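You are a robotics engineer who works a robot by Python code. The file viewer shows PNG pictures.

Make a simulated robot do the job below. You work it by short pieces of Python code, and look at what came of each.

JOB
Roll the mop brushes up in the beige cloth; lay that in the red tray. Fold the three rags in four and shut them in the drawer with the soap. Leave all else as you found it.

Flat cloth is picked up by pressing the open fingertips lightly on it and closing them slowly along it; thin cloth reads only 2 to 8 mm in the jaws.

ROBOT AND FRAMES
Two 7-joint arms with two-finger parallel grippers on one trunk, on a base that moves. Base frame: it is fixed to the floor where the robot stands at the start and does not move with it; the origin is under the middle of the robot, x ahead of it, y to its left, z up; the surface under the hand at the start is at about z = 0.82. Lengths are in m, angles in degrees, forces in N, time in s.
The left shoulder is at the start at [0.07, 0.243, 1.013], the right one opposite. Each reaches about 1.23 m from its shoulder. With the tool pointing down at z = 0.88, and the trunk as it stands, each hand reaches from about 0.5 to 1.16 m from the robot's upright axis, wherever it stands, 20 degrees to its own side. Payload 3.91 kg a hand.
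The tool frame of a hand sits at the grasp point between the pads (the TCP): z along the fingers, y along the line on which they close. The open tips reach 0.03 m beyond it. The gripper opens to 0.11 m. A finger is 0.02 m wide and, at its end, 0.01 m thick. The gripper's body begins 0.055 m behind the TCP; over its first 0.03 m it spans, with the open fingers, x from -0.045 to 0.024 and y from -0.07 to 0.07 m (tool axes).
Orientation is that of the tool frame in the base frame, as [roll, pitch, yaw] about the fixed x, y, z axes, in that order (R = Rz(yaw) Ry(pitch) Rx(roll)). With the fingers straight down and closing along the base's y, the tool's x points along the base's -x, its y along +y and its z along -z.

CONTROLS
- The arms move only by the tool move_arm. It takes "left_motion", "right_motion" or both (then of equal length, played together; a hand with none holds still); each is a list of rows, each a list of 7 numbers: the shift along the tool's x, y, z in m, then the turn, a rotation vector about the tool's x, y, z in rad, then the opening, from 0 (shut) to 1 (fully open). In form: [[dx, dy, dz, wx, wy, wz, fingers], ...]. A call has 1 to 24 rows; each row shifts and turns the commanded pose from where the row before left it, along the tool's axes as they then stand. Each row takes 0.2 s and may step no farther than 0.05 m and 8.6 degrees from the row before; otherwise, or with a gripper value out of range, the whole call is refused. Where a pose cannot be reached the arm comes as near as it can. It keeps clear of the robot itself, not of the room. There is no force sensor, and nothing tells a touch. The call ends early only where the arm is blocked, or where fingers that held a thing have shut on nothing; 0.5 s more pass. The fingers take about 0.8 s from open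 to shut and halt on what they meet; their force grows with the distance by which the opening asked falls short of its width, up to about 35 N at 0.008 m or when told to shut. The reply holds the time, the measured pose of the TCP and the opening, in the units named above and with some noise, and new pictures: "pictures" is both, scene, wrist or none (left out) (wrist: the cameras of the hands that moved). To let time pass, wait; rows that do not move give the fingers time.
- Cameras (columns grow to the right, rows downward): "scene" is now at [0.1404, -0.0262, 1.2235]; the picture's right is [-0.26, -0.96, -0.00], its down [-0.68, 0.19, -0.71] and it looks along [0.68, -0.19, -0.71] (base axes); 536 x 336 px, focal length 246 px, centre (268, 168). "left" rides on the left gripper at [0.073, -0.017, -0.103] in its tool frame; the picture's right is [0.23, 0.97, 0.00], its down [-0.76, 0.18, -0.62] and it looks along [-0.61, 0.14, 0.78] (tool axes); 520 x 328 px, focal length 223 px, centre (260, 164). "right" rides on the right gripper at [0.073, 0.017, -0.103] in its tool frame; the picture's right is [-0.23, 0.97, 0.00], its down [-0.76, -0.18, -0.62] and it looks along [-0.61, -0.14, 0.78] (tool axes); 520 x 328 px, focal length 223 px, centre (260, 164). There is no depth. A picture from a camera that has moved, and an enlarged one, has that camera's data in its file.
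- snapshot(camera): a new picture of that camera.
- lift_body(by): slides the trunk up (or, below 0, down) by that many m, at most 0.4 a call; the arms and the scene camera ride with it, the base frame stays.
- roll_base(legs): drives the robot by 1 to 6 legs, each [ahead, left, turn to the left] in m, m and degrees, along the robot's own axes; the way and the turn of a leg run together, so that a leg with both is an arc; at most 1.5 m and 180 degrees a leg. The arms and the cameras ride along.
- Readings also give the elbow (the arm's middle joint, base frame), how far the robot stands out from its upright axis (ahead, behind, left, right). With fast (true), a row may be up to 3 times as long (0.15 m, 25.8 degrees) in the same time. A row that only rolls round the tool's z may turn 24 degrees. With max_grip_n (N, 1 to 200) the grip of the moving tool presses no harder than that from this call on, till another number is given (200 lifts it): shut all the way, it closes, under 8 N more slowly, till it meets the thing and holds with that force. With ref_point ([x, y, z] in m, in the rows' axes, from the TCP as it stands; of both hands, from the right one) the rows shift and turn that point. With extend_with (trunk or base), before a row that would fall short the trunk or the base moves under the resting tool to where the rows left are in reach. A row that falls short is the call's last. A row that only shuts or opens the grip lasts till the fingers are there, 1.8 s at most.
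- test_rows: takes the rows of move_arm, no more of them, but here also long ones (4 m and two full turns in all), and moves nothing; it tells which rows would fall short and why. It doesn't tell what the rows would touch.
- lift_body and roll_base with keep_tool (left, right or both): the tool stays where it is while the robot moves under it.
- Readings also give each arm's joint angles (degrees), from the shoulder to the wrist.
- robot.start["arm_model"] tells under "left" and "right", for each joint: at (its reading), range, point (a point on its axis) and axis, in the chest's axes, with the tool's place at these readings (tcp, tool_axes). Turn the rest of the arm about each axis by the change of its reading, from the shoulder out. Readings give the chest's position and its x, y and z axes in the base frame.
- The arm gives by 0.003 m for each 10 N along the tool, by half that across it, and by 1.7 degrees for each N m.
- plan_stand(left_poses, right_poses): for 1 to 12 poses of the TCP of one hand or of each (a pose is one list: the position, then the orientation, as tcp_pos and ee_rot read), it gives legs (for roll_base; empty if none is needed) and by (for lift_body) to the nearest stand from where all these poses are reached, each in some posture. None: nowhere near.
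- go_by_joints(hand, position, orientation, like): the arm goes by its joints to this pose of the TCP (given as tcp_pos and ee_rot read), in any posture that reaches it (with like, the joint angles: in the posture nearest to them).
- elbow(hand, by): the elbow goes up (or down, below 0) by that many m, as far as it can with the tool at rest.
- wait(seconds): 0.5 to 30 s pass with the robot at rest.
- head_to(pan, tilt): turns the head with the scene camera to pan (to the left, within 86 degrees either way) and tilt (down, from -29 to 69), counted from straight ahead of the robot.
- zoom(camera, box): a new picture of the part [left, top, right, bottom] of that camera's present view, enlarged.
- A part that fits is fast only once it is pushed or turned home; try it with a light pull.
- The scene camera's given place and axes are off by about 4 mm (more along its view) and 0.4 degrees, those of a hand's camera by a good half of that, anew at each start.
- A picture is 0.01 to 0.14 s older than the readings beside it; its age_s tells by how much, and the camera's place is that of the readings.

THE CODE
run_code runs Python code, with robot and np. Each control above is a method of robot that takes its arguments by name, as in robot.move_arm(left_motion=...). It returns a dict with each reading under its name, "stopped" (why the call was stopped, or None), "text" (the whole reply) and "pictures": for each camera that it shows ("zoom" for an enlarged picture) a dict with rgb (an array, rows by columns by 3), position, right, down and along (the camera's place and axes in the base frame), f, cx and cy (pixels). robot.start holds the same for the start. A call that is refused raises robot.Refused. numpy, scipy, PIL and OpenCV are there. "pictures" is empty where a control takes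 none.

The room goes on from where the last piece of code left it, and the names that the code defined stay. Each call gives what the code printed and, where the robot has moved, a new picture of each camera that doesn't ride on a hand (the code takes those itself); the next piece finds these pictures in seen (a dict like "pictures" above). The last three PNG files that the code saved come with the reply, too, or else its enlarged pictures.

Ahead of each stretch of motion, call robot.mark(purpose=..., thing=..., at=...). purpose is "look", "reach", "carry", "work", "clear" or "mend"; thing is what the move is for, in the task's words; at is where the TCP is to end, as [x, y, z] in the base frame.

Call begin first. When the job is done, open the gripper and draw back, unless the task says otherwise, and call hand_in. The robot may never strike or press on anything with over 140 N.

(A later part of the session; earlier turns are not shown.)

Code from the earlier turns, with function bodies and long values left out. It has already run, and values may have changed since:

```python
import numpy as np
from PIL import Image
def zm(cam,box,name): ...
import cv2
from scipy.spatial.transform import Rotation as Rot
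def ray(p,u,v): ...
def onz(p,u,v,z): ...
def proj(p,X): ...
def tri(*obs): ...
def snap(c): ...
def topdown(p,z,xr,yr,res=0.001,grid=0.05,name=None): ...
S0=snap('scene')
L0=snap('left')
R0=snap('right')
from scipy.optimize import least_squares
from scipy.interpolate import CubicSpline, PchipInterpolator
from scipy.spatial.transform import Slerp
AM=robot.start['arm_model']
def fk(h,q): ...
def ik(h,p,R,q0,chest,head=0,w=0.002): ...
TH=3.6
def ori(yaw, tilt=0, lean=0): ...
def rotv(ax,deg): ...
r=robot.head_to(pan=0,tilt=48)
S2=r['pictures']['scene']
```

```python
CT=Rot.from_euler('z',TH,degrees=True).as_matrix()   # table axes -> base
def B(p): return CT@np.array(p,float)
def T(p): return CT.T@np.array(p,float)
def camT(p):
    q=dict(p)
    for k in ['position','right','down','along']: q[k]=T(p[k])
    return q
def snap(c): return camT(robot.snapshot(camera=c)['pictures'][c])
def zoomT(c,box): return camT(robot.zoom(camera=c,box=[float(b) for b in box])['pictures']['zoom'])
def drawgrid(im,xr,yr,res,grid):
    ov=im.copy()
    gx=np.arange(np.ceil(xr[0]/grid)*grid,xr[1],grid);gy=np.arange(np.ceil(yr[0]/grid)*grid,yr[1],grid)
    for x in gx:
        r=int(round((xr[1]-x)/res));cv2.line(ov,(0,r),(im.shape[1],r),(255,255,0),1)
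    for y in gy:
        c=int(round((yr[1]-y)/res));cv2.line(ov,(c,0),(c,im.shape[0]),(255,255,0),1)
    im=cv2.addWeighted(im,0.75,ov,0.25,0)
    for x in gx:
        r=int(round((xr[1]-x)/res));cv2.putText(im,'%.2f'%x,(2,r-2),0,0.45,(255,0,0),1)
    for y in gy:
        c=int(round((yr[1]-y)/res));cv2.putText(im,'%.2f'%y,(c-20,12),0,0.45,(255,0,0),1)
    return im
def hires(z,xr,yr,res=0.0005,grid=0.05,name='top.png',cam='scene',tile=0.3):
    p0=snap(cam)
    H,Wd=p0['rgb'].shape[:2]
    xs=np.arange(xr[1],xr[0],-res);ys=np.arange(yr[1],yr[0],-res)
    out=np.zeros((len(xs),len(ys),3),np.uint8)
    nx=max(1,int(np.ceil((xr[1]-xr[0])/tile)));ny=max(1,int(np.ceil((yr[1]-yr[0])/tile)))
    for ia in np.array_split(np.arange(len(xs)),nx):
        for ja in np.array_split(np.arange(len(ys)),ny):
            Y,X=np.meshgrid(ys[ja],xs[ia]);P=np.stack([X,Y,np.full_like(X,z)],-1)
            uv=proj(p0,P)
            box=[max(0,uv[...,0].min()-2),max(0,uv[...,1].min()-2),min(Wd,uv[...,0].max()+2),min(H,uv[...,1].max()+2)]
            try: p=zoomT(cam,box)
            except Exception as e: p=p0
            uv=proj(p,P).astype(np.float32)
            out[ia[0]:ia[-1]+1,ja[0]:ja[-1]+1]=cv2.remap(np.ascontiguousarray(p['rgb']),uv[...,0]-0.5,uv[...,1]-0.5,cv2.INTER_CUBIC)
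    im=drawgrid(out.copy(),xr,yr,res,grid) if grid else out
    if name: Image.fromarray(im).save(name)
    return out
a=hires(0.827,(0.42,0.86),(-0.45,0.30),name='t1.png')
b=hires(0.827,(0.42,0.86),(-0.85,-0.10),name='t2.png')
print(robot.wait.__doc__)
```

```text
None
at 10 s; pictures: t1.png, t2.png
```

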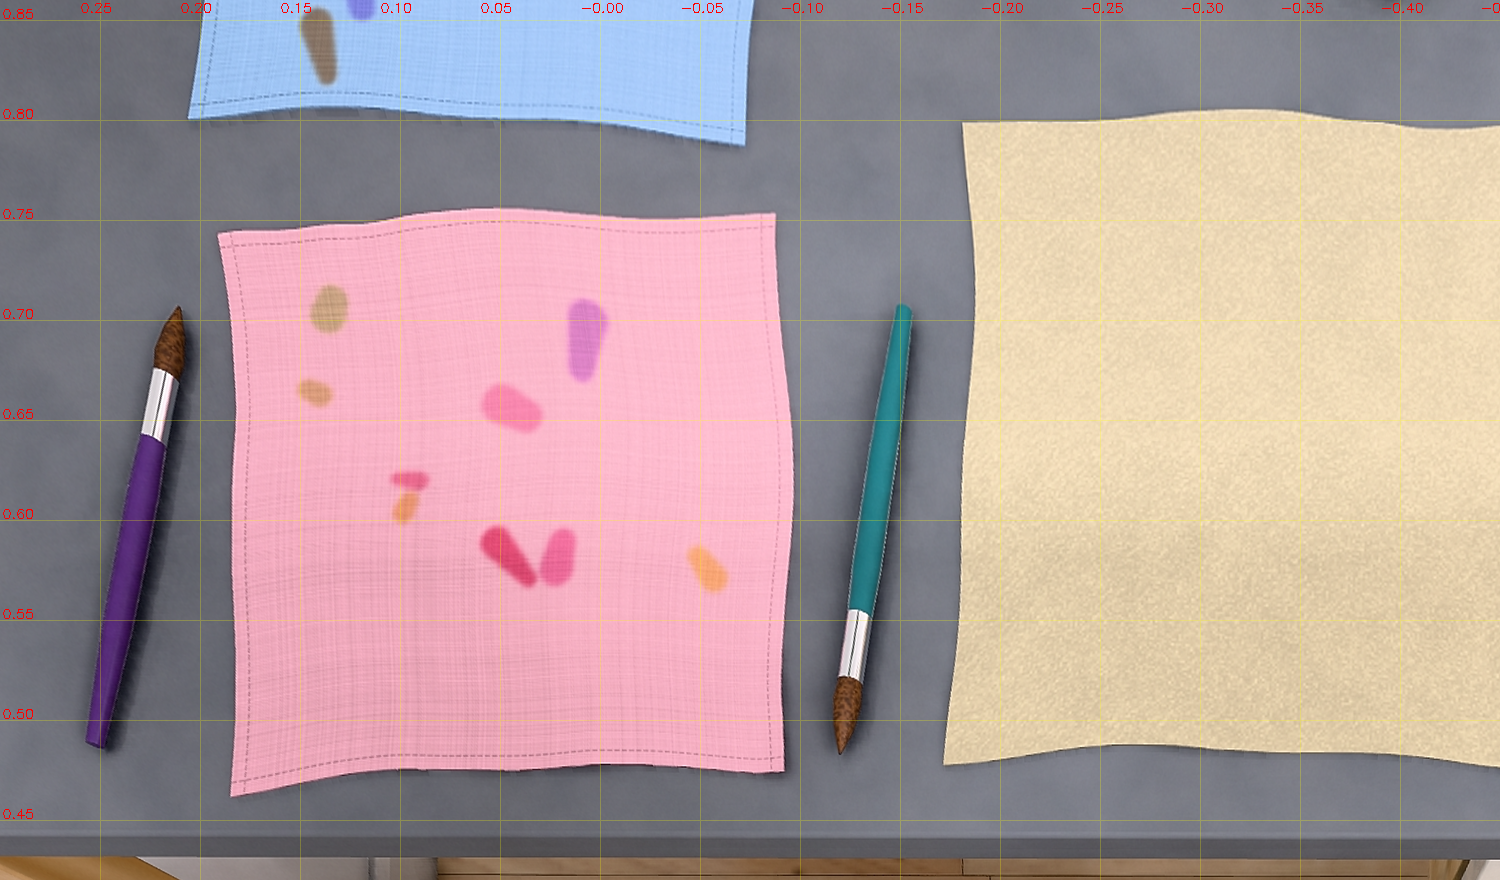

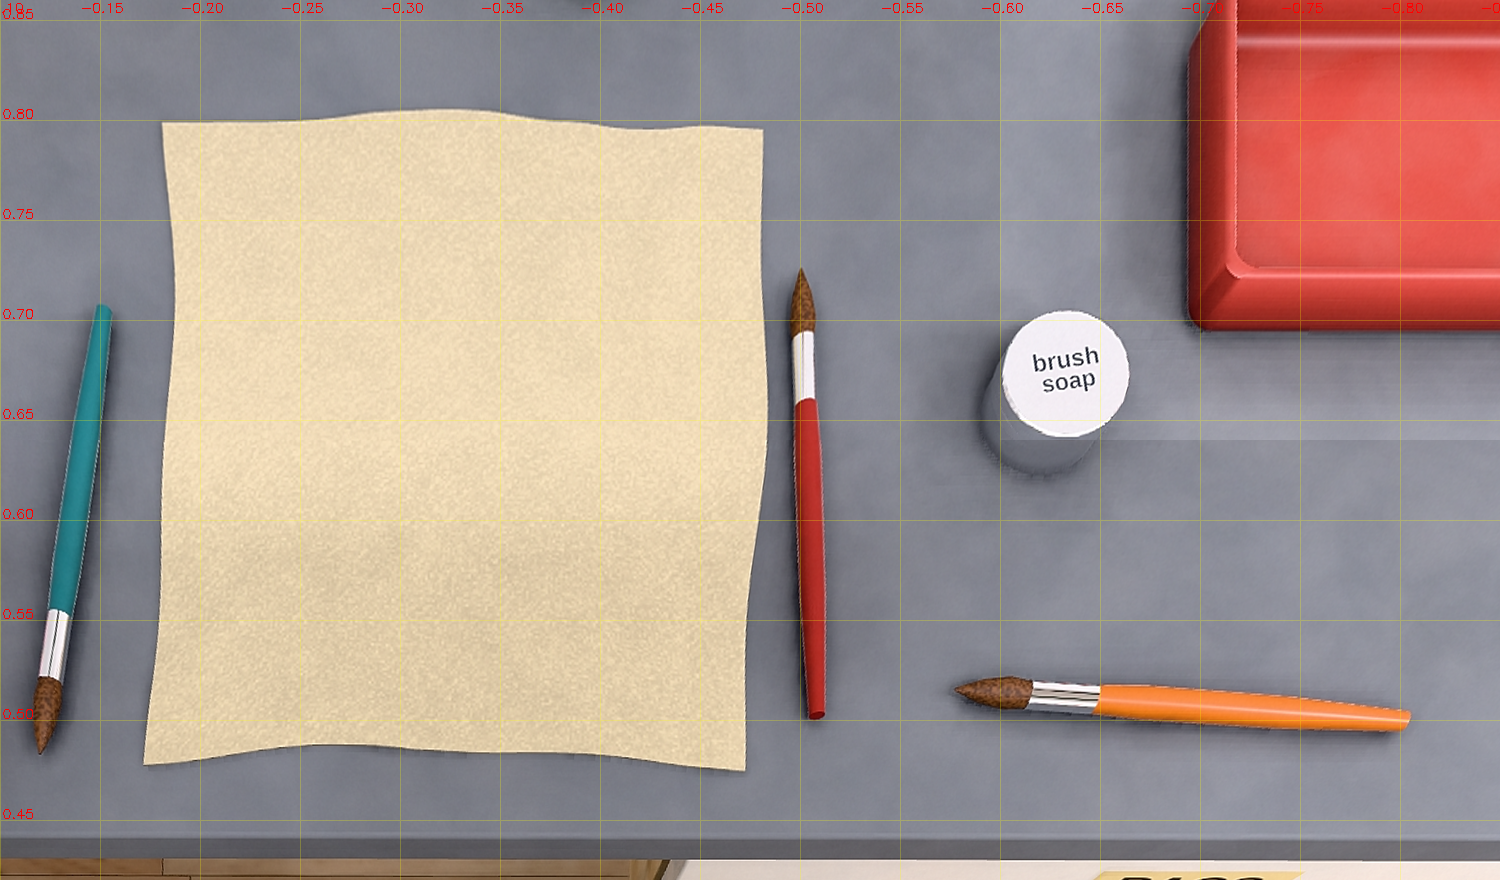

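```python
def zsave(cam,box,name,scale=2):
    p=zoomT(cam,box)
    im=Image.fromarray(p['rgb']);im=im.resize((im.width*scale,im.height*scale),Image.LANCZOS);im.save(name);return p
G0=zsave('scene',[255,100,325,144],'z1.png',3)
```

```text
at 10 s; pictures: z1.png
```

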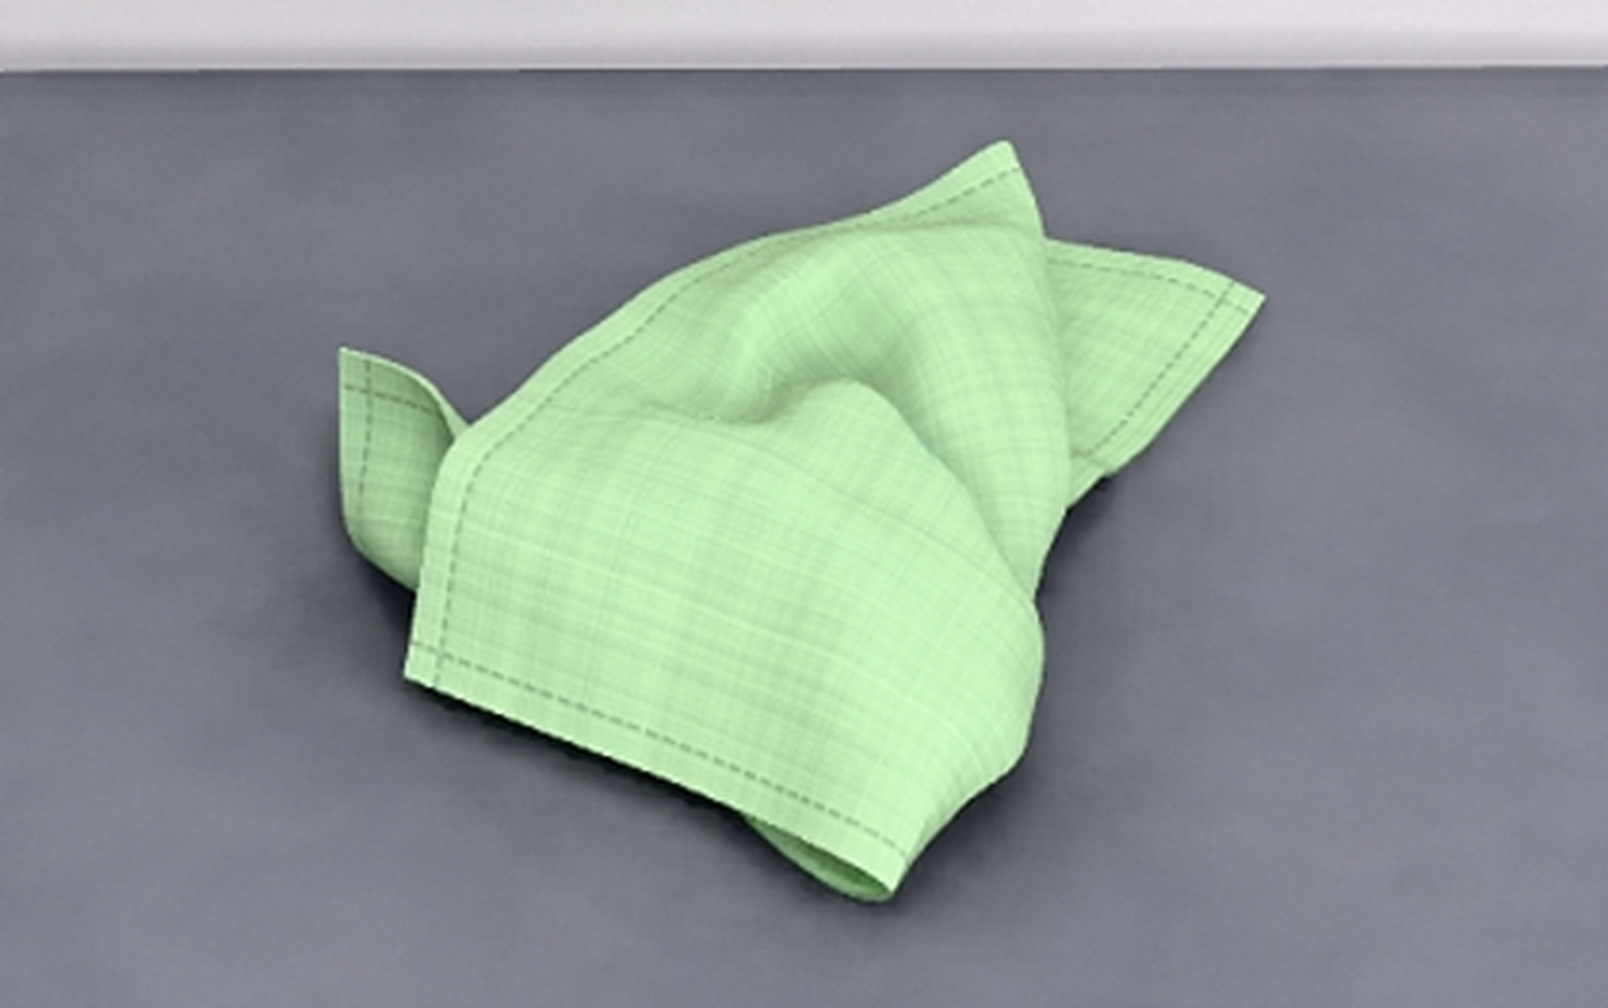

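```python
from scipy.interpolate import CubicHermiteSpline
S2T=camT(S2)
print('wall',onz(S2T,290/3,990/3,0),onz(S2T,378/3,750/3,0))
CMD={}
LAST=r
def meas(r,h):
    return T(r[h+'_tcp_pos']),CT.T@Rot.from_euler('xyz',r[h+'_ee_rot'],degrees=True).as_matrix(),r[h+'_opening']
def sync(r,hs=('left','right')):
    for h in hs:
        p,R,o=meas(r,h)
        CMD[h]=[p,R,CMD[h][2] if h in CMD else o]
sync(r)
def ang(R1,R2): return np.degrees(np.linalg.norm(Rot.from_matrix(R1.T@R2).as_rotvec()))
def fill(h,wps):
    out=[list(CMD[h])]
    for w in wps:
        w=list(w)+[None]*(3-len(w))
        out.append([np.array(w[0],float) if w[0] is not None else out[-1][0], w[1] if w[1] is not None else out[-1][1], w[2] if w[2] is not None else out[-1][2]])
    return out
def sample(W,ns,ease=True):
    t=np.r_[0,np.cumsum(ns)].astype(float);P=np.array([w[0] for w in W])
    if len(W)>2:
        d=PchipInterpolator(t,P).derivative()(t)
    else: d=np.repeat((P[1:]-P[:1])/t[-1],2,0)
    d[0]=(P[1]-P[0])/ns[0]*(0.5 if ease else 1);d[-1]=(P[-1]-P[-2])/ns[-1]*(0.3 if ease else 1)
    tt=np.arange(t[-1]+1)
    ps=CubicHermiteSpline(t,P,d)(tt)
    Rs=Slerp(t,Rot.from_matrix([w[1] for w in W]))(tt).as_matrix()
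    os_=np.interp(tt,t,[w[2] for w in W])
    return ps,Rs,os_
def torows(ps,Rs,os_):
    return [list(map(float,np.r_[Rs[i].T@(ps[i+1]-ps[i]),Rot.from_matrix(Rs[i].T@Rs[i+1]).as_rotvec(),np.clip(os_[i+1]/0.11,0,1)])) for i in range(len(ps)-1)]
def plan(left=None,right=None,v=0.036,w=8.0,ns=None,ease=True):
    Ws={h:fill(h,x) for h,x in (('left',left),('right',right)) if x is not None}
    m=len(next(iter(Ws.values())))-1
    vs=np.broadcast_to(v,(m,))
    n=[max([1]+[int(np.ceil(max(np.linalg.norm(W[i+1][0]-W[i][0])/vs[i],ang(W[i][1],W[i+1][1])/w)-1e-6)) for W in Ws.values()]) for i in range(m)]
    if ns is not None: n=[max(a,b or 0) for a,b in zip(n,ns)]
    while True:
        S={h:sample(W,n,ease) for h,W in Ws.items()}
        st=np.max([np.linalg.norm(np.diff(s[0],axis=0),axis=1) for s in S.values()],0)
        if st.max()<0.0495: return S
        n[int(np.searchsorted(np.cumsum(n),st.argmax(),side='right'))]+=1
def report(r,hs):
    for h in hs:
        p,R,o=meas(r,h)
        print(h,'at',p,'err mm',((p-CMD[h][0])*1000).round(1),'deg %.1f'%ang(R,CMD[h][1]),'open',o,'q',np.round(r[h+'_joint angles']).astype(int).tolist(),'elbow',T(r[h+'_elbow']).round(2))
def run(S,quiet=False,**kw):
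    global LAST
    rows={h:torows(*s) for h,s in S.items()}
    N=len(next(iter(rows.values())))
    for idx in np.array_split(np.arange(N),int(np.ceil(N/24))):
        r=robot.move_arm(**{h+'_motion':[rows[h][i] for i in idx] for h in rows},**kw);LAST=r
        for h in rows: CMD[h]=[S[h][0][idx[-1]+1],S[h][1][idx[-1]+1],S[h][2][idx[-1]+1]]
        if r['stopped']:
            print('STOPPED',r['stopped']);report(r,rows);sync(r,list(rows));raise RuntimeError('stopped')
    if not quiet: print('rows',N,'t',r['time']);report(r,rows)
    return r
def go(left=None,right=None,v=0.036,w=8.0,ns=None,ease=True,quiet=False,**kw):
    return run(plan(left,right,v,w,ns,ease),quiet,**kw)
def test(left=None,right=None,**k):
    S=plan(left,right,**k)
    N=len(next(iter(S.values()))[0])-1
    idx=np.unique(np.linspace(0,N,min(N,24)+1).round().astype(int))
    r=robot.test_rows(**{h+'_motion':torows(s[0][idx],s[1][idx],s[2][idx]) for h,s in S.items()})
    print(N,'rows;',r['text'])
def mark(purpose,thing,at): robot.mark(purpose=purpose,thing=thing,at=[round(float(x),3) for x in B(at)])
chest=T(r['chest position']);print(chest)
print(ik('left',[0.597,0.2315,0.85],ori(169.4),r['left_joint angles'],chest))
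print(ik('right',[0.5075,-0.691,0.96],ori(-93.8),[110,80,-110,120,85,-80,-60],chest))
test(left=[([0.597,0.2315,0.96],ori(169.4),0.045),([0.597,0.2315,0.853],)])
```

```text
wall [0.3599 0.5703 0.    ] [0.7758 0.5818 0.    ]
[ 0.0216 -0.2992  1.2614]
(array([  86.8319,   80.2464, -112.7694,  114.2031,   78.3628,  -67.2918,
         25.8475]), np.float64(2.92681578611011e-06), array([0.2073, 0.4741, 1.2397]))
(array([ 100.4425,   81.0976, -117.718 ,  135.3253,   79.1125,  -76.8059,
        -31.1412]), np.float64(1.6640325298721983e-06), array([ 0.2   , -1.0672,  1.2705]))
22 rows; every row is in reach
at 10 s; pictures: scene
```

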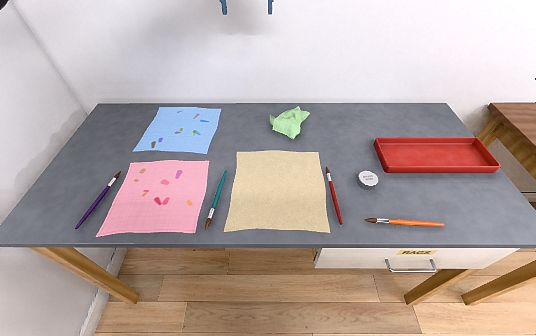

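```python
L0T=camT(L0)
def vline(a,b):
    (p,u,v),(q,u2,v2)=a,b
    o,d=ray(p,u,v);o2,d2=ray(q,u2,v2)
    t=np.linalg.solve(np.c_[d[:2],-d2[:2]],(o2-o)[:2]);return (o+d*t[0])
print('corner',vline((S2T,200/3,245/3),(L0T,1000/2,450/2)))
def eul(R): return [float(x) for x in Rot.from_matrix(CT@R).as_euler('xyz',degrees=True)]
def goj(h,p,R,like=None):
    global LAST
    kw={} if like is None else dict(like=[float(x) for x in like])
    r=robot.go_by_joints(hand=h,position=[float(x) for x in B(p)],orientation=eul(R),**kw);LAST=r
    CMD[h][0]=np.array(p,float);CMD[h][1]=R
    print(r['stopped'],r['time']);report(r,[h]);return r
mark('reach','orange mop brush',[0.5075,-0.691,0.98])
try:
    r=goj('right',[0.5075,-0.691,0.98],ori(-93.8),[100,81,-112,135,85,-80,-31])
except robot.Refused as e: print(e)
```

```text
corner [1.1396 0.5783 0.9181]
None 15.3
right at [ 0.5083 -0.6915  0.9782] err mm [ 0.8 -0.5 -1.8] deg 0.3 open 0.11 q [94, 83, -107, 137, 80, -81, -32] elbow [ 0.18 -1.07  1.26]
at 15 s; pictures: scene
```

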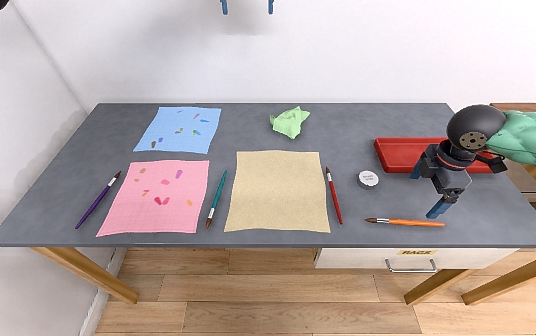

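```python
def save(p,name,scale=2):
    im=Image.fromarray(p['rgb']);im.resize((im.width*scale,im.height*scale),Image.LANCZOS).save(name)
Ra=snap('right');save(Ra,'ra.png')
mark('reach','teal mop brush',[0.595,-0.136,0.90])
r=go(left=[([0.63,-0.145,1.0],ori(172),0.05),([0.595,-0.136,0.90],ori(171.9),0.04)])
mark('reach','orange mop brush',[0.5075,-0.691,0.89])
r=go(right=[([0.5075,-0.691,0.89],None,0.04)])
Rb=snap('right');save(Rb,'rb.png');Lb=snap('left');save(Lb,'lb.png')
```

```text
rows 15 t 19.4
left at [ 0.5945 -0.1364  0.9009] err mm [-0.5 -0.4  0.9] deg 0.2 open 0.04 q [87, 49, -108, 126, 76, -75, 72] elbow [0.46 0.33 1.23]
rows 3 t 21.1
right at [ 0.5084 -0.6914  0.8899] err mm [ 0.9 -0.4 -0.1] deg 0.2 open 0.0398 q [87, 80, -112, 134, 72, -73, -30] elbow [ 0.21 -1.06  1.24]
at 21 s; pictures: scene, ra.png, rb.png, lb.png
```

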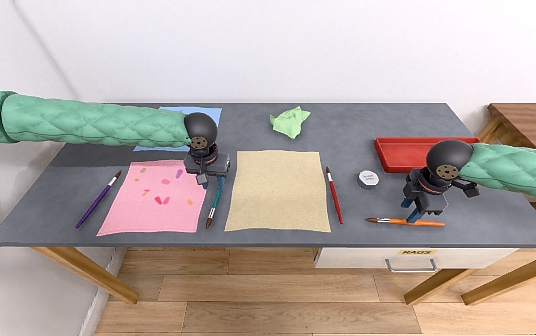

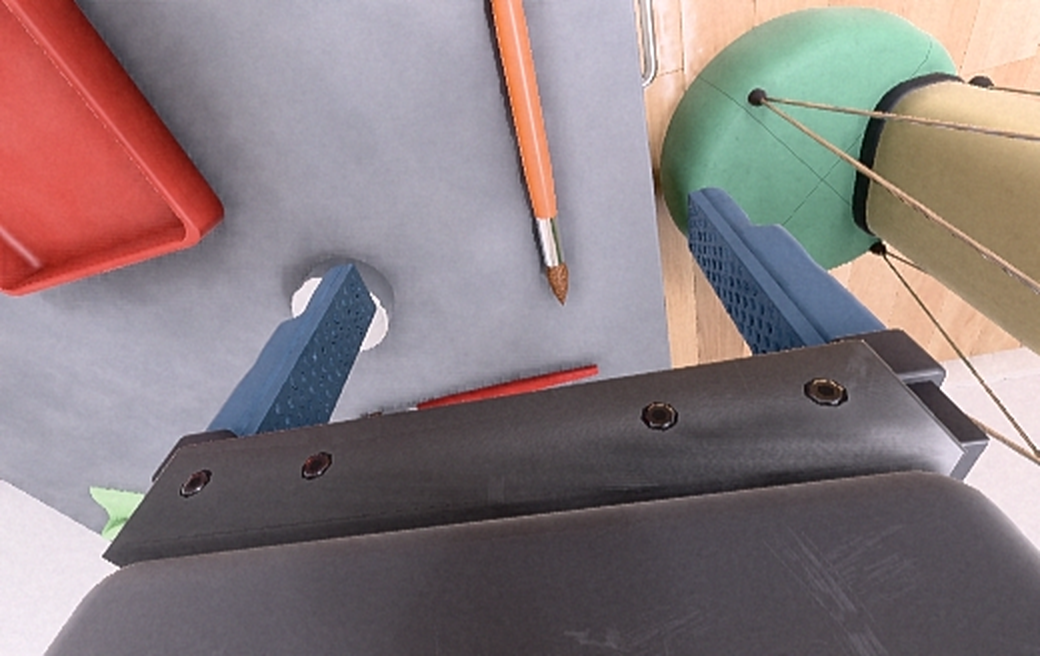

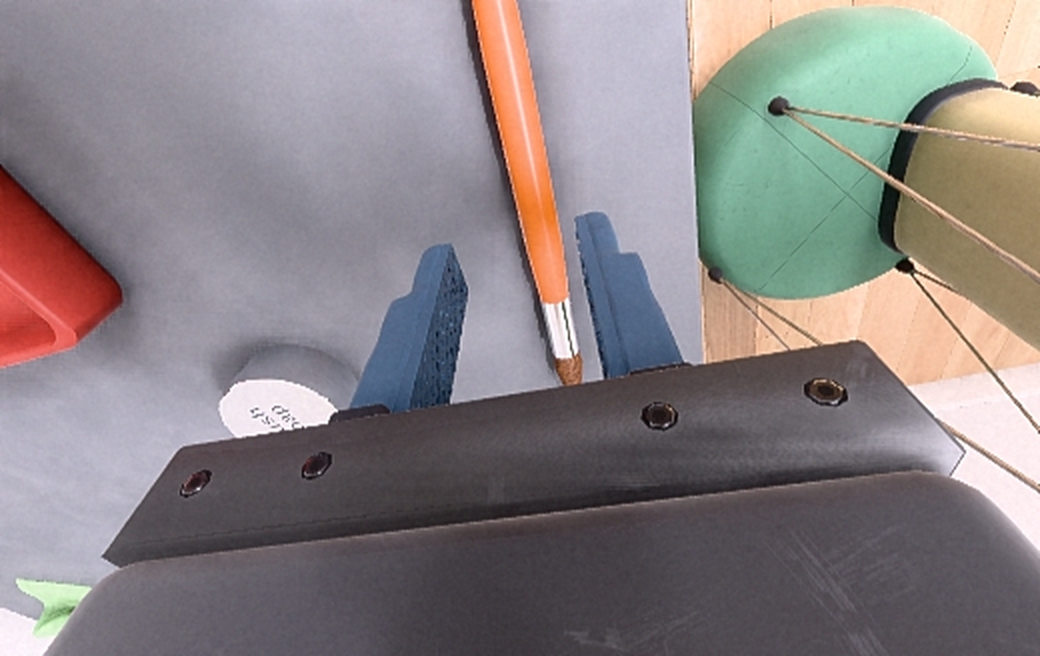

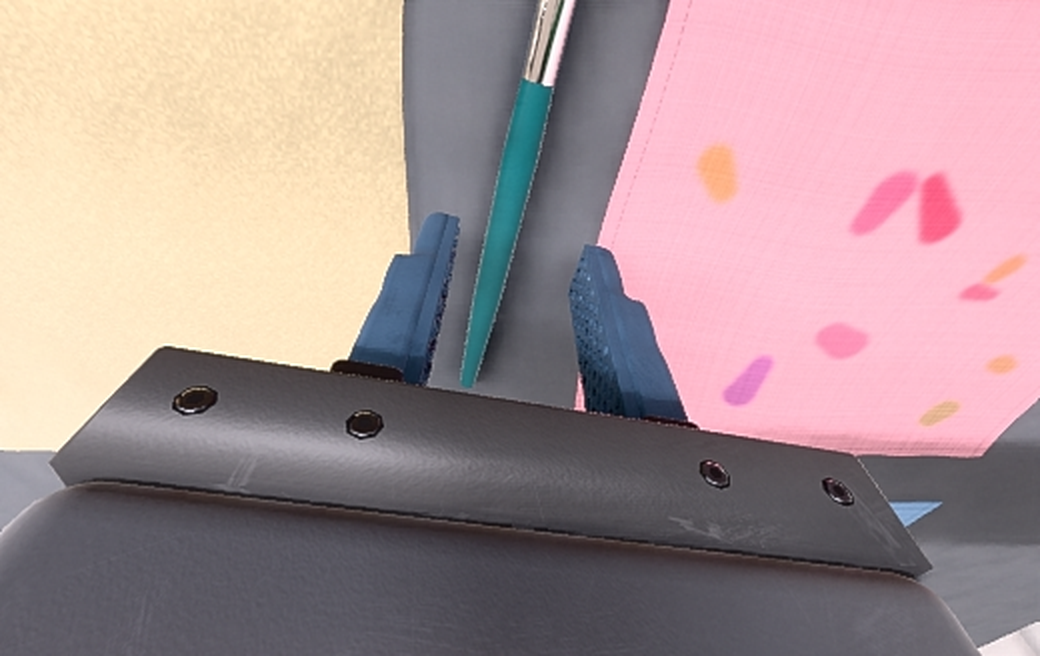

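```python
R0T=camT(R0);S0T=camT(S0)
print('ferrule/handle',tri((Ra,546/2,218/2),(Rb,555/2,301/2),(R0T,489/2,60/2)))
print('tip',tri((Ra,563/2,304/2),(R0T,626/2,26/2)))
print('soap top',tri((Rb,279/2,412/2),(R0T,593/2,293/2)))
for z in (0.827,0.83):
    print(z,onz(Rb,555/2,301/2,z),onz(Rb,496/2,0,z),onz(Lb,538/2,83/2,z),onz(Lb,468/2,386/2,z))
Sx=snap('scene')
# pink marks: scene-map positions (made at z=0.827) re-projected
def smap(x,y,z=0.827): return (S2T,*proj(S2T,[x,y,z]))
print(tri(smap(0.576,-0.0535),(Lb,717/2,174/2)))
print(tri(smap(0.656,0.044),(Lb,841/2,341/2)))
print(tri(smap(0.7535,-0.0875),(Lb,580/2,420/2)))
print(tri(smap(0.6635,0.143),(Lb,1001/2,365/2)))
# finger tips
for nm,p,h in (('Lb',Lb,'left'),('Rb',Rb,'right')):
    P,R,o=CMD[h]
    for s in (-1,1):
        print(nm,[ (proj(p,P+R@np.array([x,s*y,0.03]))*2).round(0) for x,y in ((0.01,0.02),(0.01,0.03),(-0.01,0.02))])
```

```text
ferrule/handle (array([ 0.505 , -0.6498,  0.8313]), [0.0009, 0.0004, 0.0009])
tip (array([ 0.5108, -0.5802,  0.8246]), [0.0001, 0.0001])
soap top (array([ 0.6582, -0.6272,  0.8361]), [0.0018, 0.0018])
0.827 [ 0.5056 -0.6472  0.827 ] [ 0.4957 -0.7588  0.827 ] [ 0.5488 -0.1343  0.827 ] [ 0.7038 -0.1561  0.827 ]
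0.83 [ 0.5053 -0.6493  0.83  ] [ 0.4956 -0.7589  0.83  ] [ 0.5483 -0.1345  0.83  ] [ 0.7007 -0.1559  0.83  ]
(array([ 0.5761, -0.0555,  0.8247]), [0.0028, 0.0028])
(array([0.6644, 0.0504, 0.8141]), [0.0014, 0.0014])
(array([ 0.8535, -0.053 ,  0.7199]), [0.001, 0.001])
(array([0.6713, 0.1503, 0.8159]), [0.0008, 0.0008])
Lb [array([468., 219.]), array([437., 212.]), array([459., 271.])]
Lb [array([587., 245.]), array([615., 251.]), array([569., 293.])]
Rb [array([458., 243.]), array([429., 249.]), array([476., 292.])]
Rb [array([579., 217.]), array([611., 210.]), array([587., 270.])]
at 21 s; pictures: none, as the robot has not moved
```

```python
mark('reach','teal and orange mop brushes',[0.594,-0.140,0.851])
r=go(left=[([0.593,-0.140,0.854],None,0.036)],right=[([0.5025,-0.692,0.854],ori(-94.5),0.036)],v=0.015)
r=go(left=[([0.593,-0.140,0.8505],)],right=[([0.5025,-0.692,0.8505],)])
save(snap('right'),'rb.png');save(snap('left'),'lb.png')
```

```text
rows 4 t 22.4
left at [ 0.5922 -0.1398  0.8552] err mm [-0.8  0.2  1.2] deg 0.2 open 0.037 q [84, 47, -110, 124, 72, -73, 72] elbow [0.47 0.32 1.21]
right at [ 0.5027 -0.6917  0.8544] err mm [0.2 0.3 0.4] deg 0.4 open 0.0367 q [86, 79, -115, 132, 69, -69, -28] elbow [ 0.22 -1.06  1.24]
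rows 1 t 22.8
left at [ 0.592  -0.1407  0.8518] err mm [-1.  -0.7  1.3] deg 0.2 open 0.037 q [84, 47, -110, 124, 72, -72, 72] elbow [0.47 0.32 1.21]
right at [ 0.5027 -0.6928  0.8506] err mm [ 0.2 -0.8  0.1] deg 0.4 open 0.0367 q [86, 79, -115, 132, 69, -69, -28] elbow [ 0.22 -1.06  1.24]
at 23 s; pictures: scene, rb.png, lb.png
```

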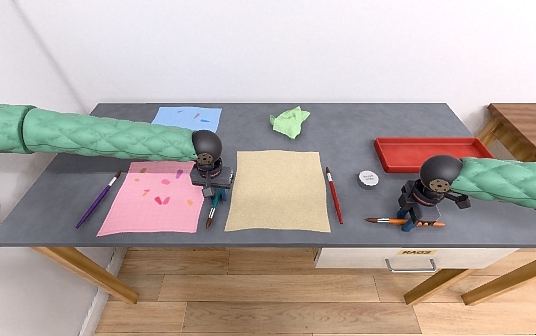

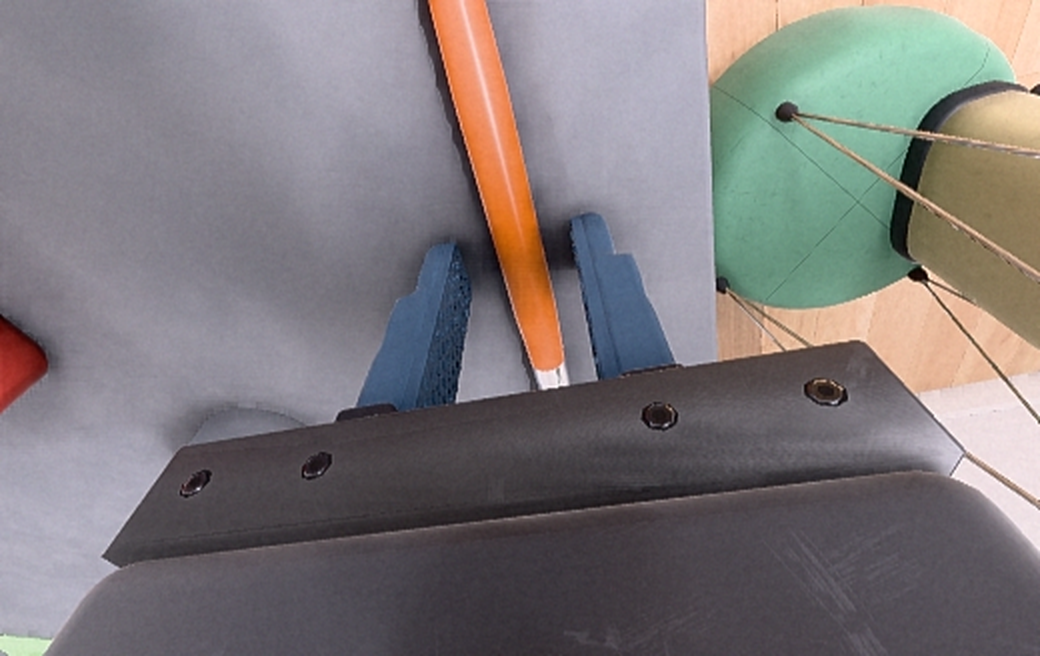

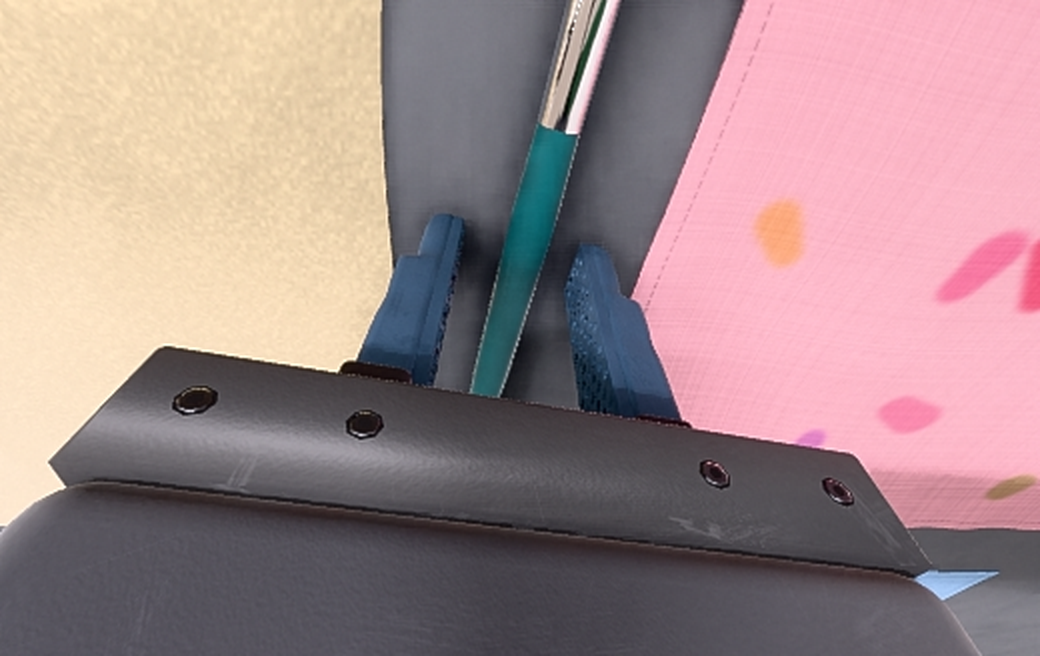

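```python
Lc=snap('left');Rc=snap('right')
def planez(p,q,xr,yr,zs,res=0.0005):
    out=[]
    for z in zs:
        a=topdown(p,z,xr,yr,res,None).astype(float);b=topdown(q,z,xr,yr,res,None).astype(float)
        a=cv2.GaussianBlur(a,(0,0),1.5)-cv2.GaussianBlur(a,(0,0),12);b=cv2.GaussianBlur(b,(0,0),1.5)-cv2.GaussianBlur(b,(0,0),12)
        out.append((a*b).sum()/np.sqrt((a*a).sum()*(b*b).sum()))
    out=np.array(out);return zs[out.argmax()],out.max()
zs=np.arange(0.808,0.83,0.0005)
print(planez(Lb,Lc,(0.555,0.60),(-0.075,0.05),zs))
print(planez(Lb,Lc,(0.63,0.68),(0.01,0.07),zs))
print(planez(Lb,Lc,(0.53,0.58),(-0.26,-0.17),zs))
print(planez(Lb,Lc,(0.52,0.58),(-0.11,-0.04),zs))
print(tri((Lb,538/2,83/2),(Lc,558/2,129/2)))
```

```text
(np.float64(0.8239999999999983), np.float64(0.40723463462383447))
(np.float64(0.8204999999999987), np.float64(0.9792762295207232))
(np.float64(0.8219999999999985), np.float64(0.3601282123762404))
(np.float64(0.8229999999999984), np.float64(0.8242023347836627))
(array([ 0.5489, -0.1344,  0.8264]), [0.0001, 0.0001])
at 23 s; pictures: none, as the robot has not moved
```

```python
mark('reach','teal and orange mop brushes',[0.593,-0.140,0.851])
r=go(left=[(None,None,0.0)],right=[(None,None,0.0)],max_grip_n=15)
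mark('carry','orange mop brush onto the beige cloth',[0.712,-0.331,0.855])
r=go(left=[([0.593,-0.140,0.885],),([0.62,-0.10,0.93],ori(140)),([0.66,-0.08,0.94],ori(100)),([0.665,-0.08,0.94],ori(90))],
     right=[([0.5025,-0.69,0.89],),([0.58,-0.55,0.93],ori(-92)),([0.708,-0.338,0.89],ori(-90)),([0.712,-0.331,0.8545],)],v=[0.02,0.04,0.04,0.012])
save(snap('right'),'rb.png');save(snap('left'),'lb.png')
```

```text
rows 1 t 25.1
left at [ 0.5925 -0.1399  0.8515] err mm [-0.5  0.1  1. ] deg 0.2 open 0.0132 q [84, 47, -110, 124, 72, -72, 72] elbow [0.47 0.32 1.21]
right at [ 0.5032 -0.6917  0.851 ] err mm [0.7 0.3 0.5] deg 0.3 open 0.0141 q [86, 79, -115, 132, 68, -69, -28] elbow [ 0.22 -1.06  1.24]
rows 18 t 29.8
left at [ 0.6644 -0.0804  0.9409] err mm [-0.6 -0.4  0.9] deg 0.3 open 0.0132 q [94, 52, -110, 120, 83, -74, -21] elbow [0.44 0.35 1.28]
right at [ 0.7122 -0.3308  0.8542] err mm [ 0.2  0.2 -0.3] deg 0.3 open 0.0141 q [84, 31, -106, 106, 79, -73, -13] elbow [ 0.56 -0.79  1.2 ]
at 30 s; pictures: scene, rb.png, lb.png
```

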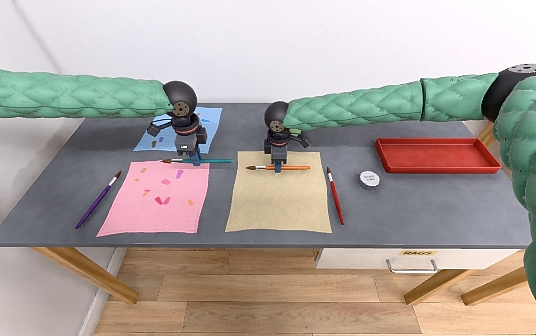

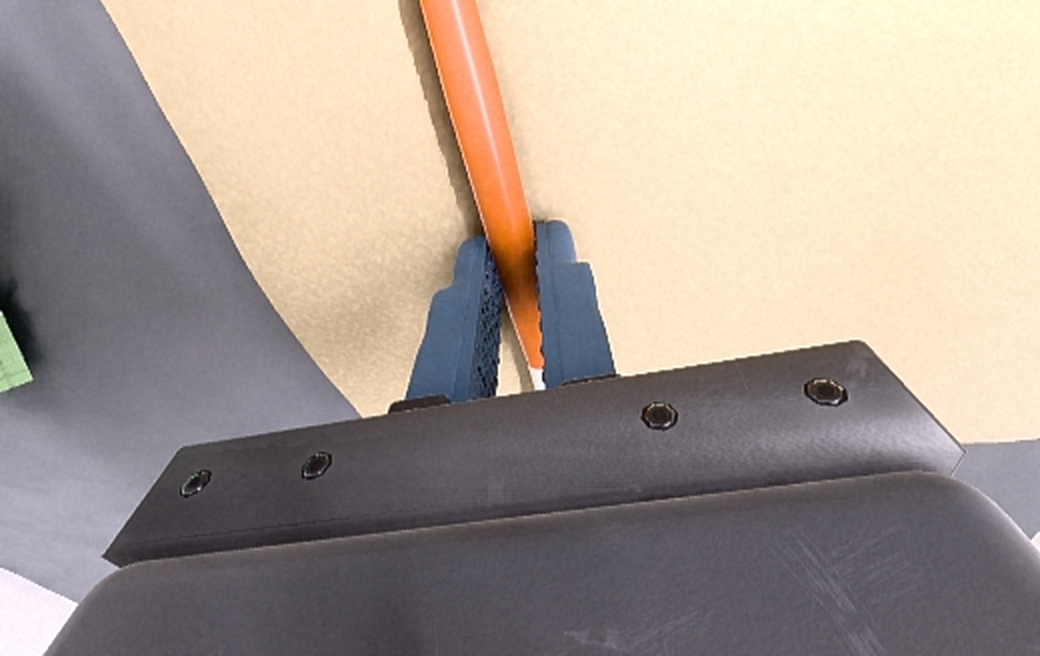

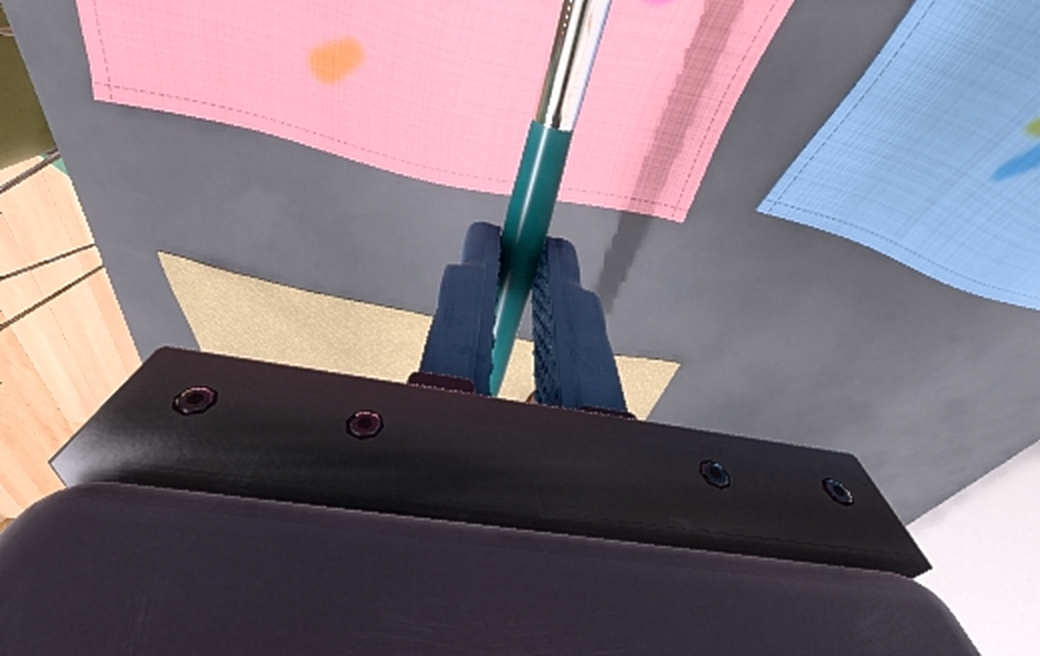

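```python
mark('clear','orange mop brush',[0.712,-0.331,0.853])
r=go(right=[([0.712,-0.331,0.8532],),(None,None,0.026)],ns=[1,1],quiet=True)
mark('carry','teal mop brush onto the beige cloth',[0.682,-0.331,0.853])
r=go(right=[([0.712,-0.335,0.895],),([0.66,-0.47,0.92],ori(-135),0.03),([0.615,-0.53,0.91],ori(-175)),([0.6105,-0.53,0.90],ori(-178))],
     left=[([0.667,-0.085,0.94],),([0.675,-0.2,0.925],),([0.682,-0.315,0.89],),([0.682,-0.327,0.875],)],v=[0.02,0.04,0.04,0.012])
Rb=snap('right');save(Rb,'rb.png');Lb=snap('left');save(Lb,'lb.png')
```

```text
rows 16 t 34.9
left at [ 0.6814 -0.3266  0.8765] err mm [-0.6  0.4  1.5] deg 0.3 open 0.0132 q [87, 25, -108, 107, 81, -72, -6] elbow [0.58 0.14 1.23]
right at [ 0.6111 -0.5289  0.9006] err mm [0.6 1.1 0.6] deg 0.3 open 0.0293 q [85, 57, -104, 125, 76, -76, 68] elbow [ 0.4  -0.97  1.22]
at 35 s; pictures: scene, rb.png, lb.png
```

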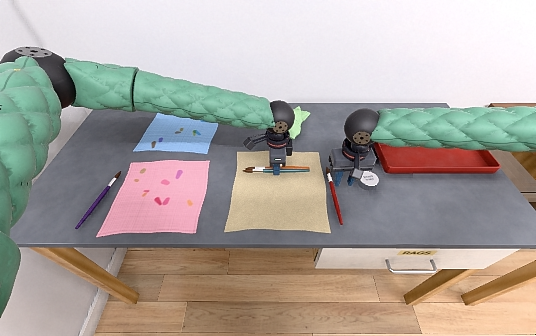

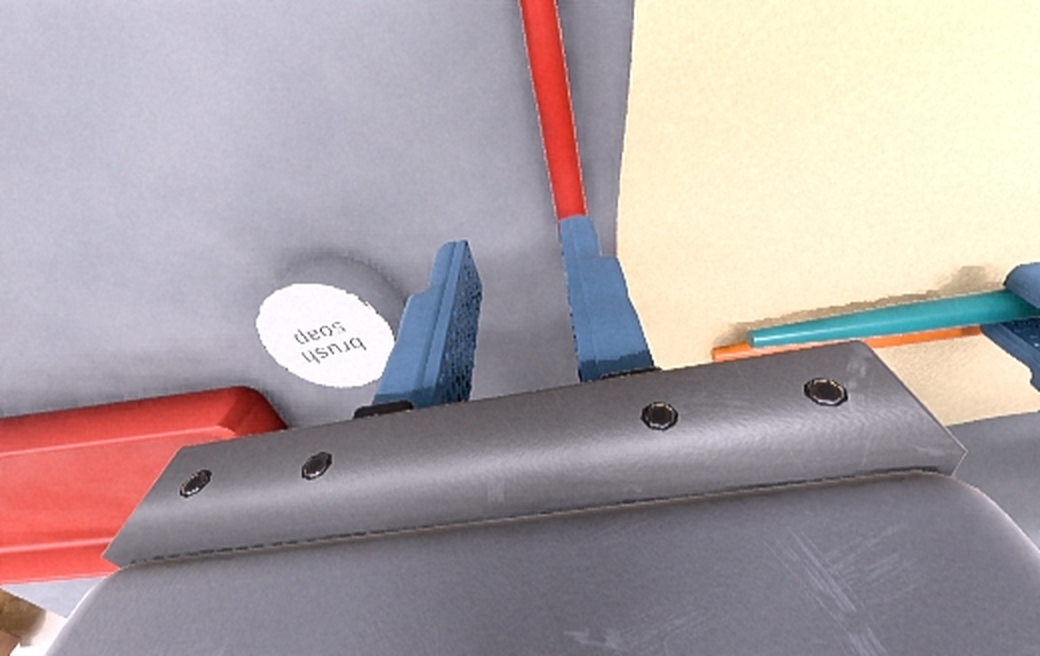

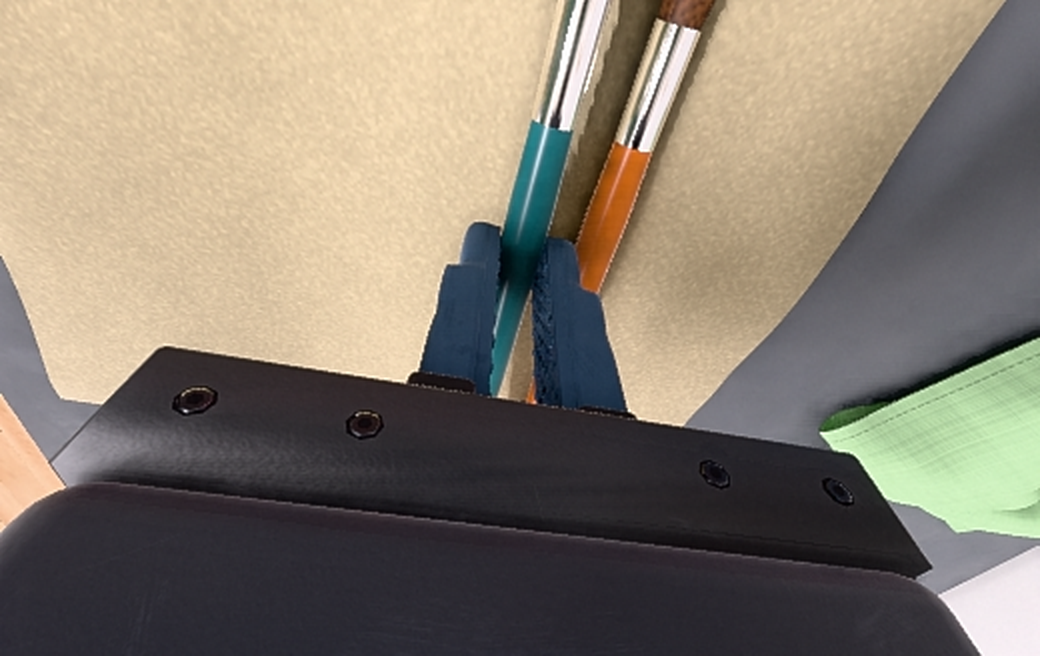

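```python
print('orange',onz(Lb,633/2,148/2,0.829),onz(Lb,679/2,24/2,0.829),onz(Rb,712/2,354/2,0.828))
print('red',onz(Rb,537/2,0,0.8265),onz(Rb,571/2,214/2,0.8265),'edge',onz(Rb,620/2,180/2,0.822))
mark('carry','teal mop brush onto the beige cloth',[0.682,-0.331,0.853])
r=go(left=[([0.683,-0.331,0.862],),([0.683,-0.331,0.8528],)],right=[([0.6095,-0.511,0.87],),([0.6095,-0.511,0.8535],)],v=0.015)
save(snap('right'),'rb.png');save(snap('left'),'lb.png')
```

```text
orange [ 0.71   -0.2888  0.829 ] [ 0.7096 -0.2544  0.829 ] [ 0.7109 -0.4453  0.828 ]
red [ 0.5458 -0.5108  0.8265] [ 0.6199 -0.5087  0.8265] edge [ 0.6111 -0.4871  0.822 ]
rows 5 t 36.3
left at [ 0.6824 -0.3301  0.854 ] err mm [-0.6  0.9  1.2] deg 0.3 open 0.0132 q [86, 24, -108, 106, 80, -72, -6] elbow [0.59 0.14 1.21]
right at [ 0.6095 -0.5104  0.8535] err mm [-0.   0.6  0. ] deg 0.3 open 0.0293 q [81, 54, -105, 123, 72, -74, 71] elbow [ 0.42 -0.95  1.2 ]
at 36 s; pictures: scene, rb.png, lb.png
```

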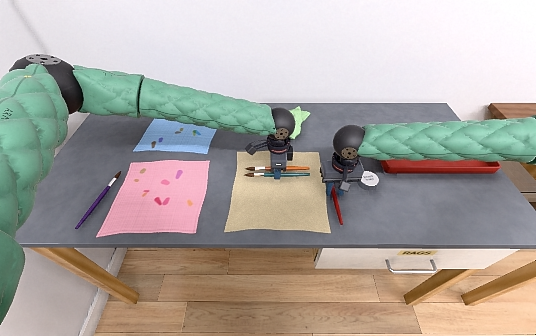

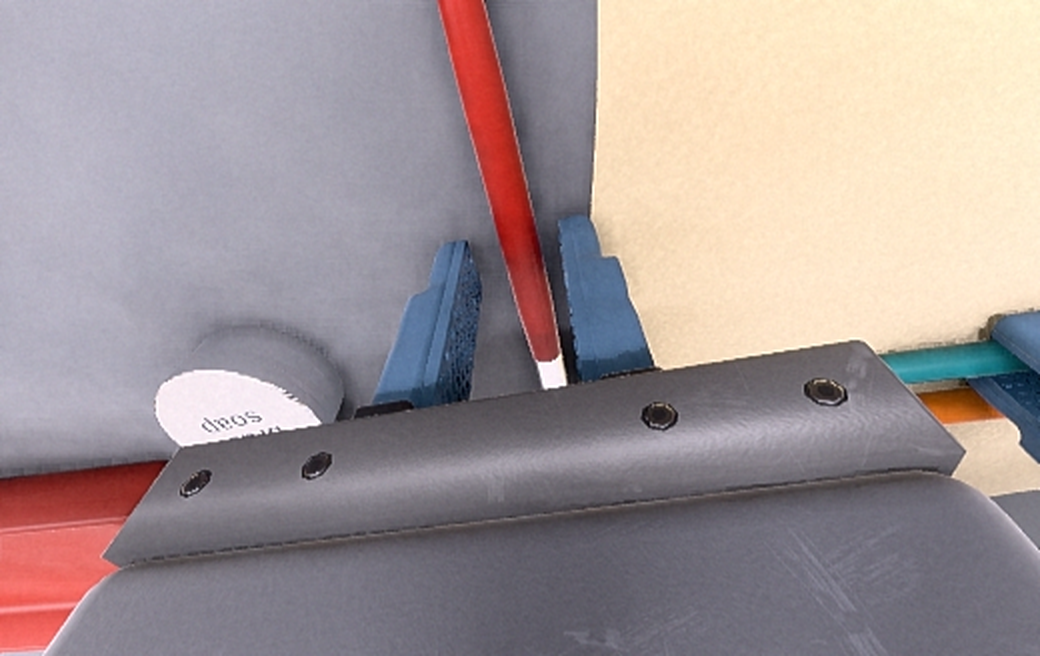

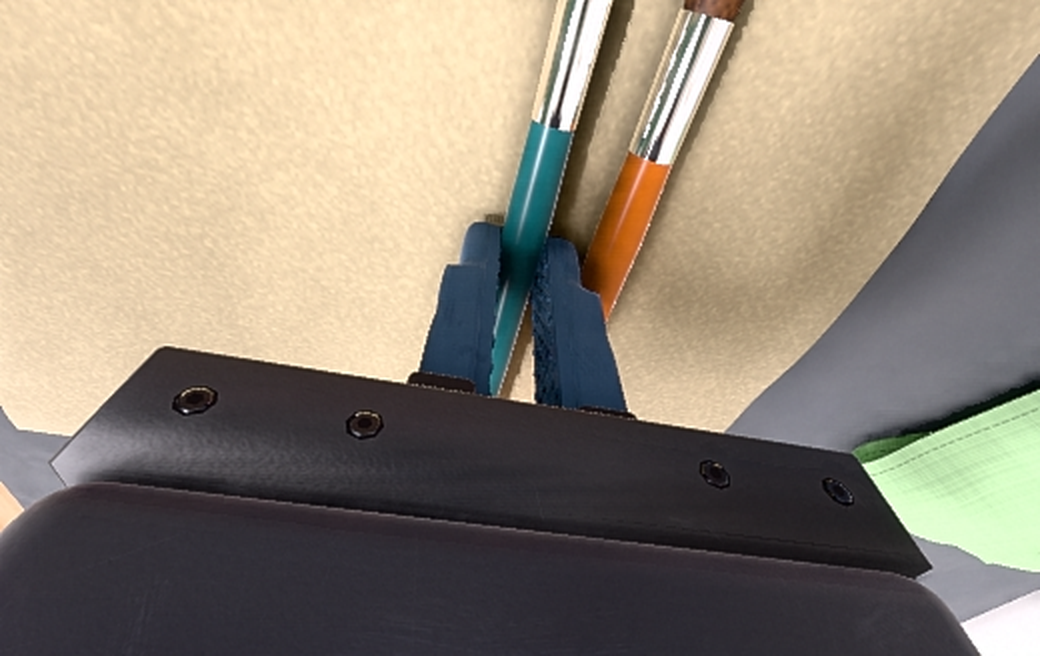

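```python
mark('reach','red mop brush',[0.6095,-0.510,0.852])
r=go(left=[([0.683,-0.331,0.852],)],right=[([0.6095,-0.510,0.852],None,0.024)],quiet=True)
r=go(left=[(None,None,0.021)],right=[(None,None,0.0)])
mark('carry','red mop brush onto the beige cloth',[0.696,-0.331,0.868])
r=go(left=[([0.683,-0.329,0.895],),([0.66,-0.16,0.94],ori(115),0.03),([0.62,0.05,0.94],ori(150),0.036),([0.605,0.13,0.93],ori(162))],
     right=[([0.6095,-0.511,0.89],),([0.65,-0.48,0.91],ori(-140)),([0.694,-0.345,0.90],ori(-92)),([0.696,-0.331,0.882],ori(-90))],v=[0.02,0.04,0.04,0.025])
Rb=snap('right');save(Rb,'rb.png');print(r['stands out'])
zsave('scene',[230,140,330,203],'z1.png')
```

```text
rows 1 t 38.6
left at [ 0.6823 -0.3301  0.853 ] err mm [-0.7  0.9  1. ] deg 0.4 open 0.0211 q [86, 24, -108, 106, 80, -72, -6] elbow [0.59 0.14 1.21]
right at [ 0.6096 -0.5099  0.8523] err mm [0.1 0.1 0.3] deg 0.3 open 0.0123 q [80, 54, -105, 123, 72, -74, 70] elbow [ 0.42 -0.95  1.2 ]
rows 18 t 43.4
left at [0.6032 0.13   0.9309] err mm [-1.8 -0.   0.9] deg 0.1 open 0.0342 q [92, 76, -109, 123, 80, -76, 31] elbow [0.25 0.46 1.26]
right at [ 0.696  -0.3306  0.8816] err mm [ 0.   0.4 -0.4] deg 0.4 open 0.0123 q [86, 32, -105, 109, 80, -74, -11] elbow [ 0.56 -0.8   1.22]
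[0.74, 0.27, 0.85, 0.58]
at 43 s; pictures: scene, rb.png, z1.png
```

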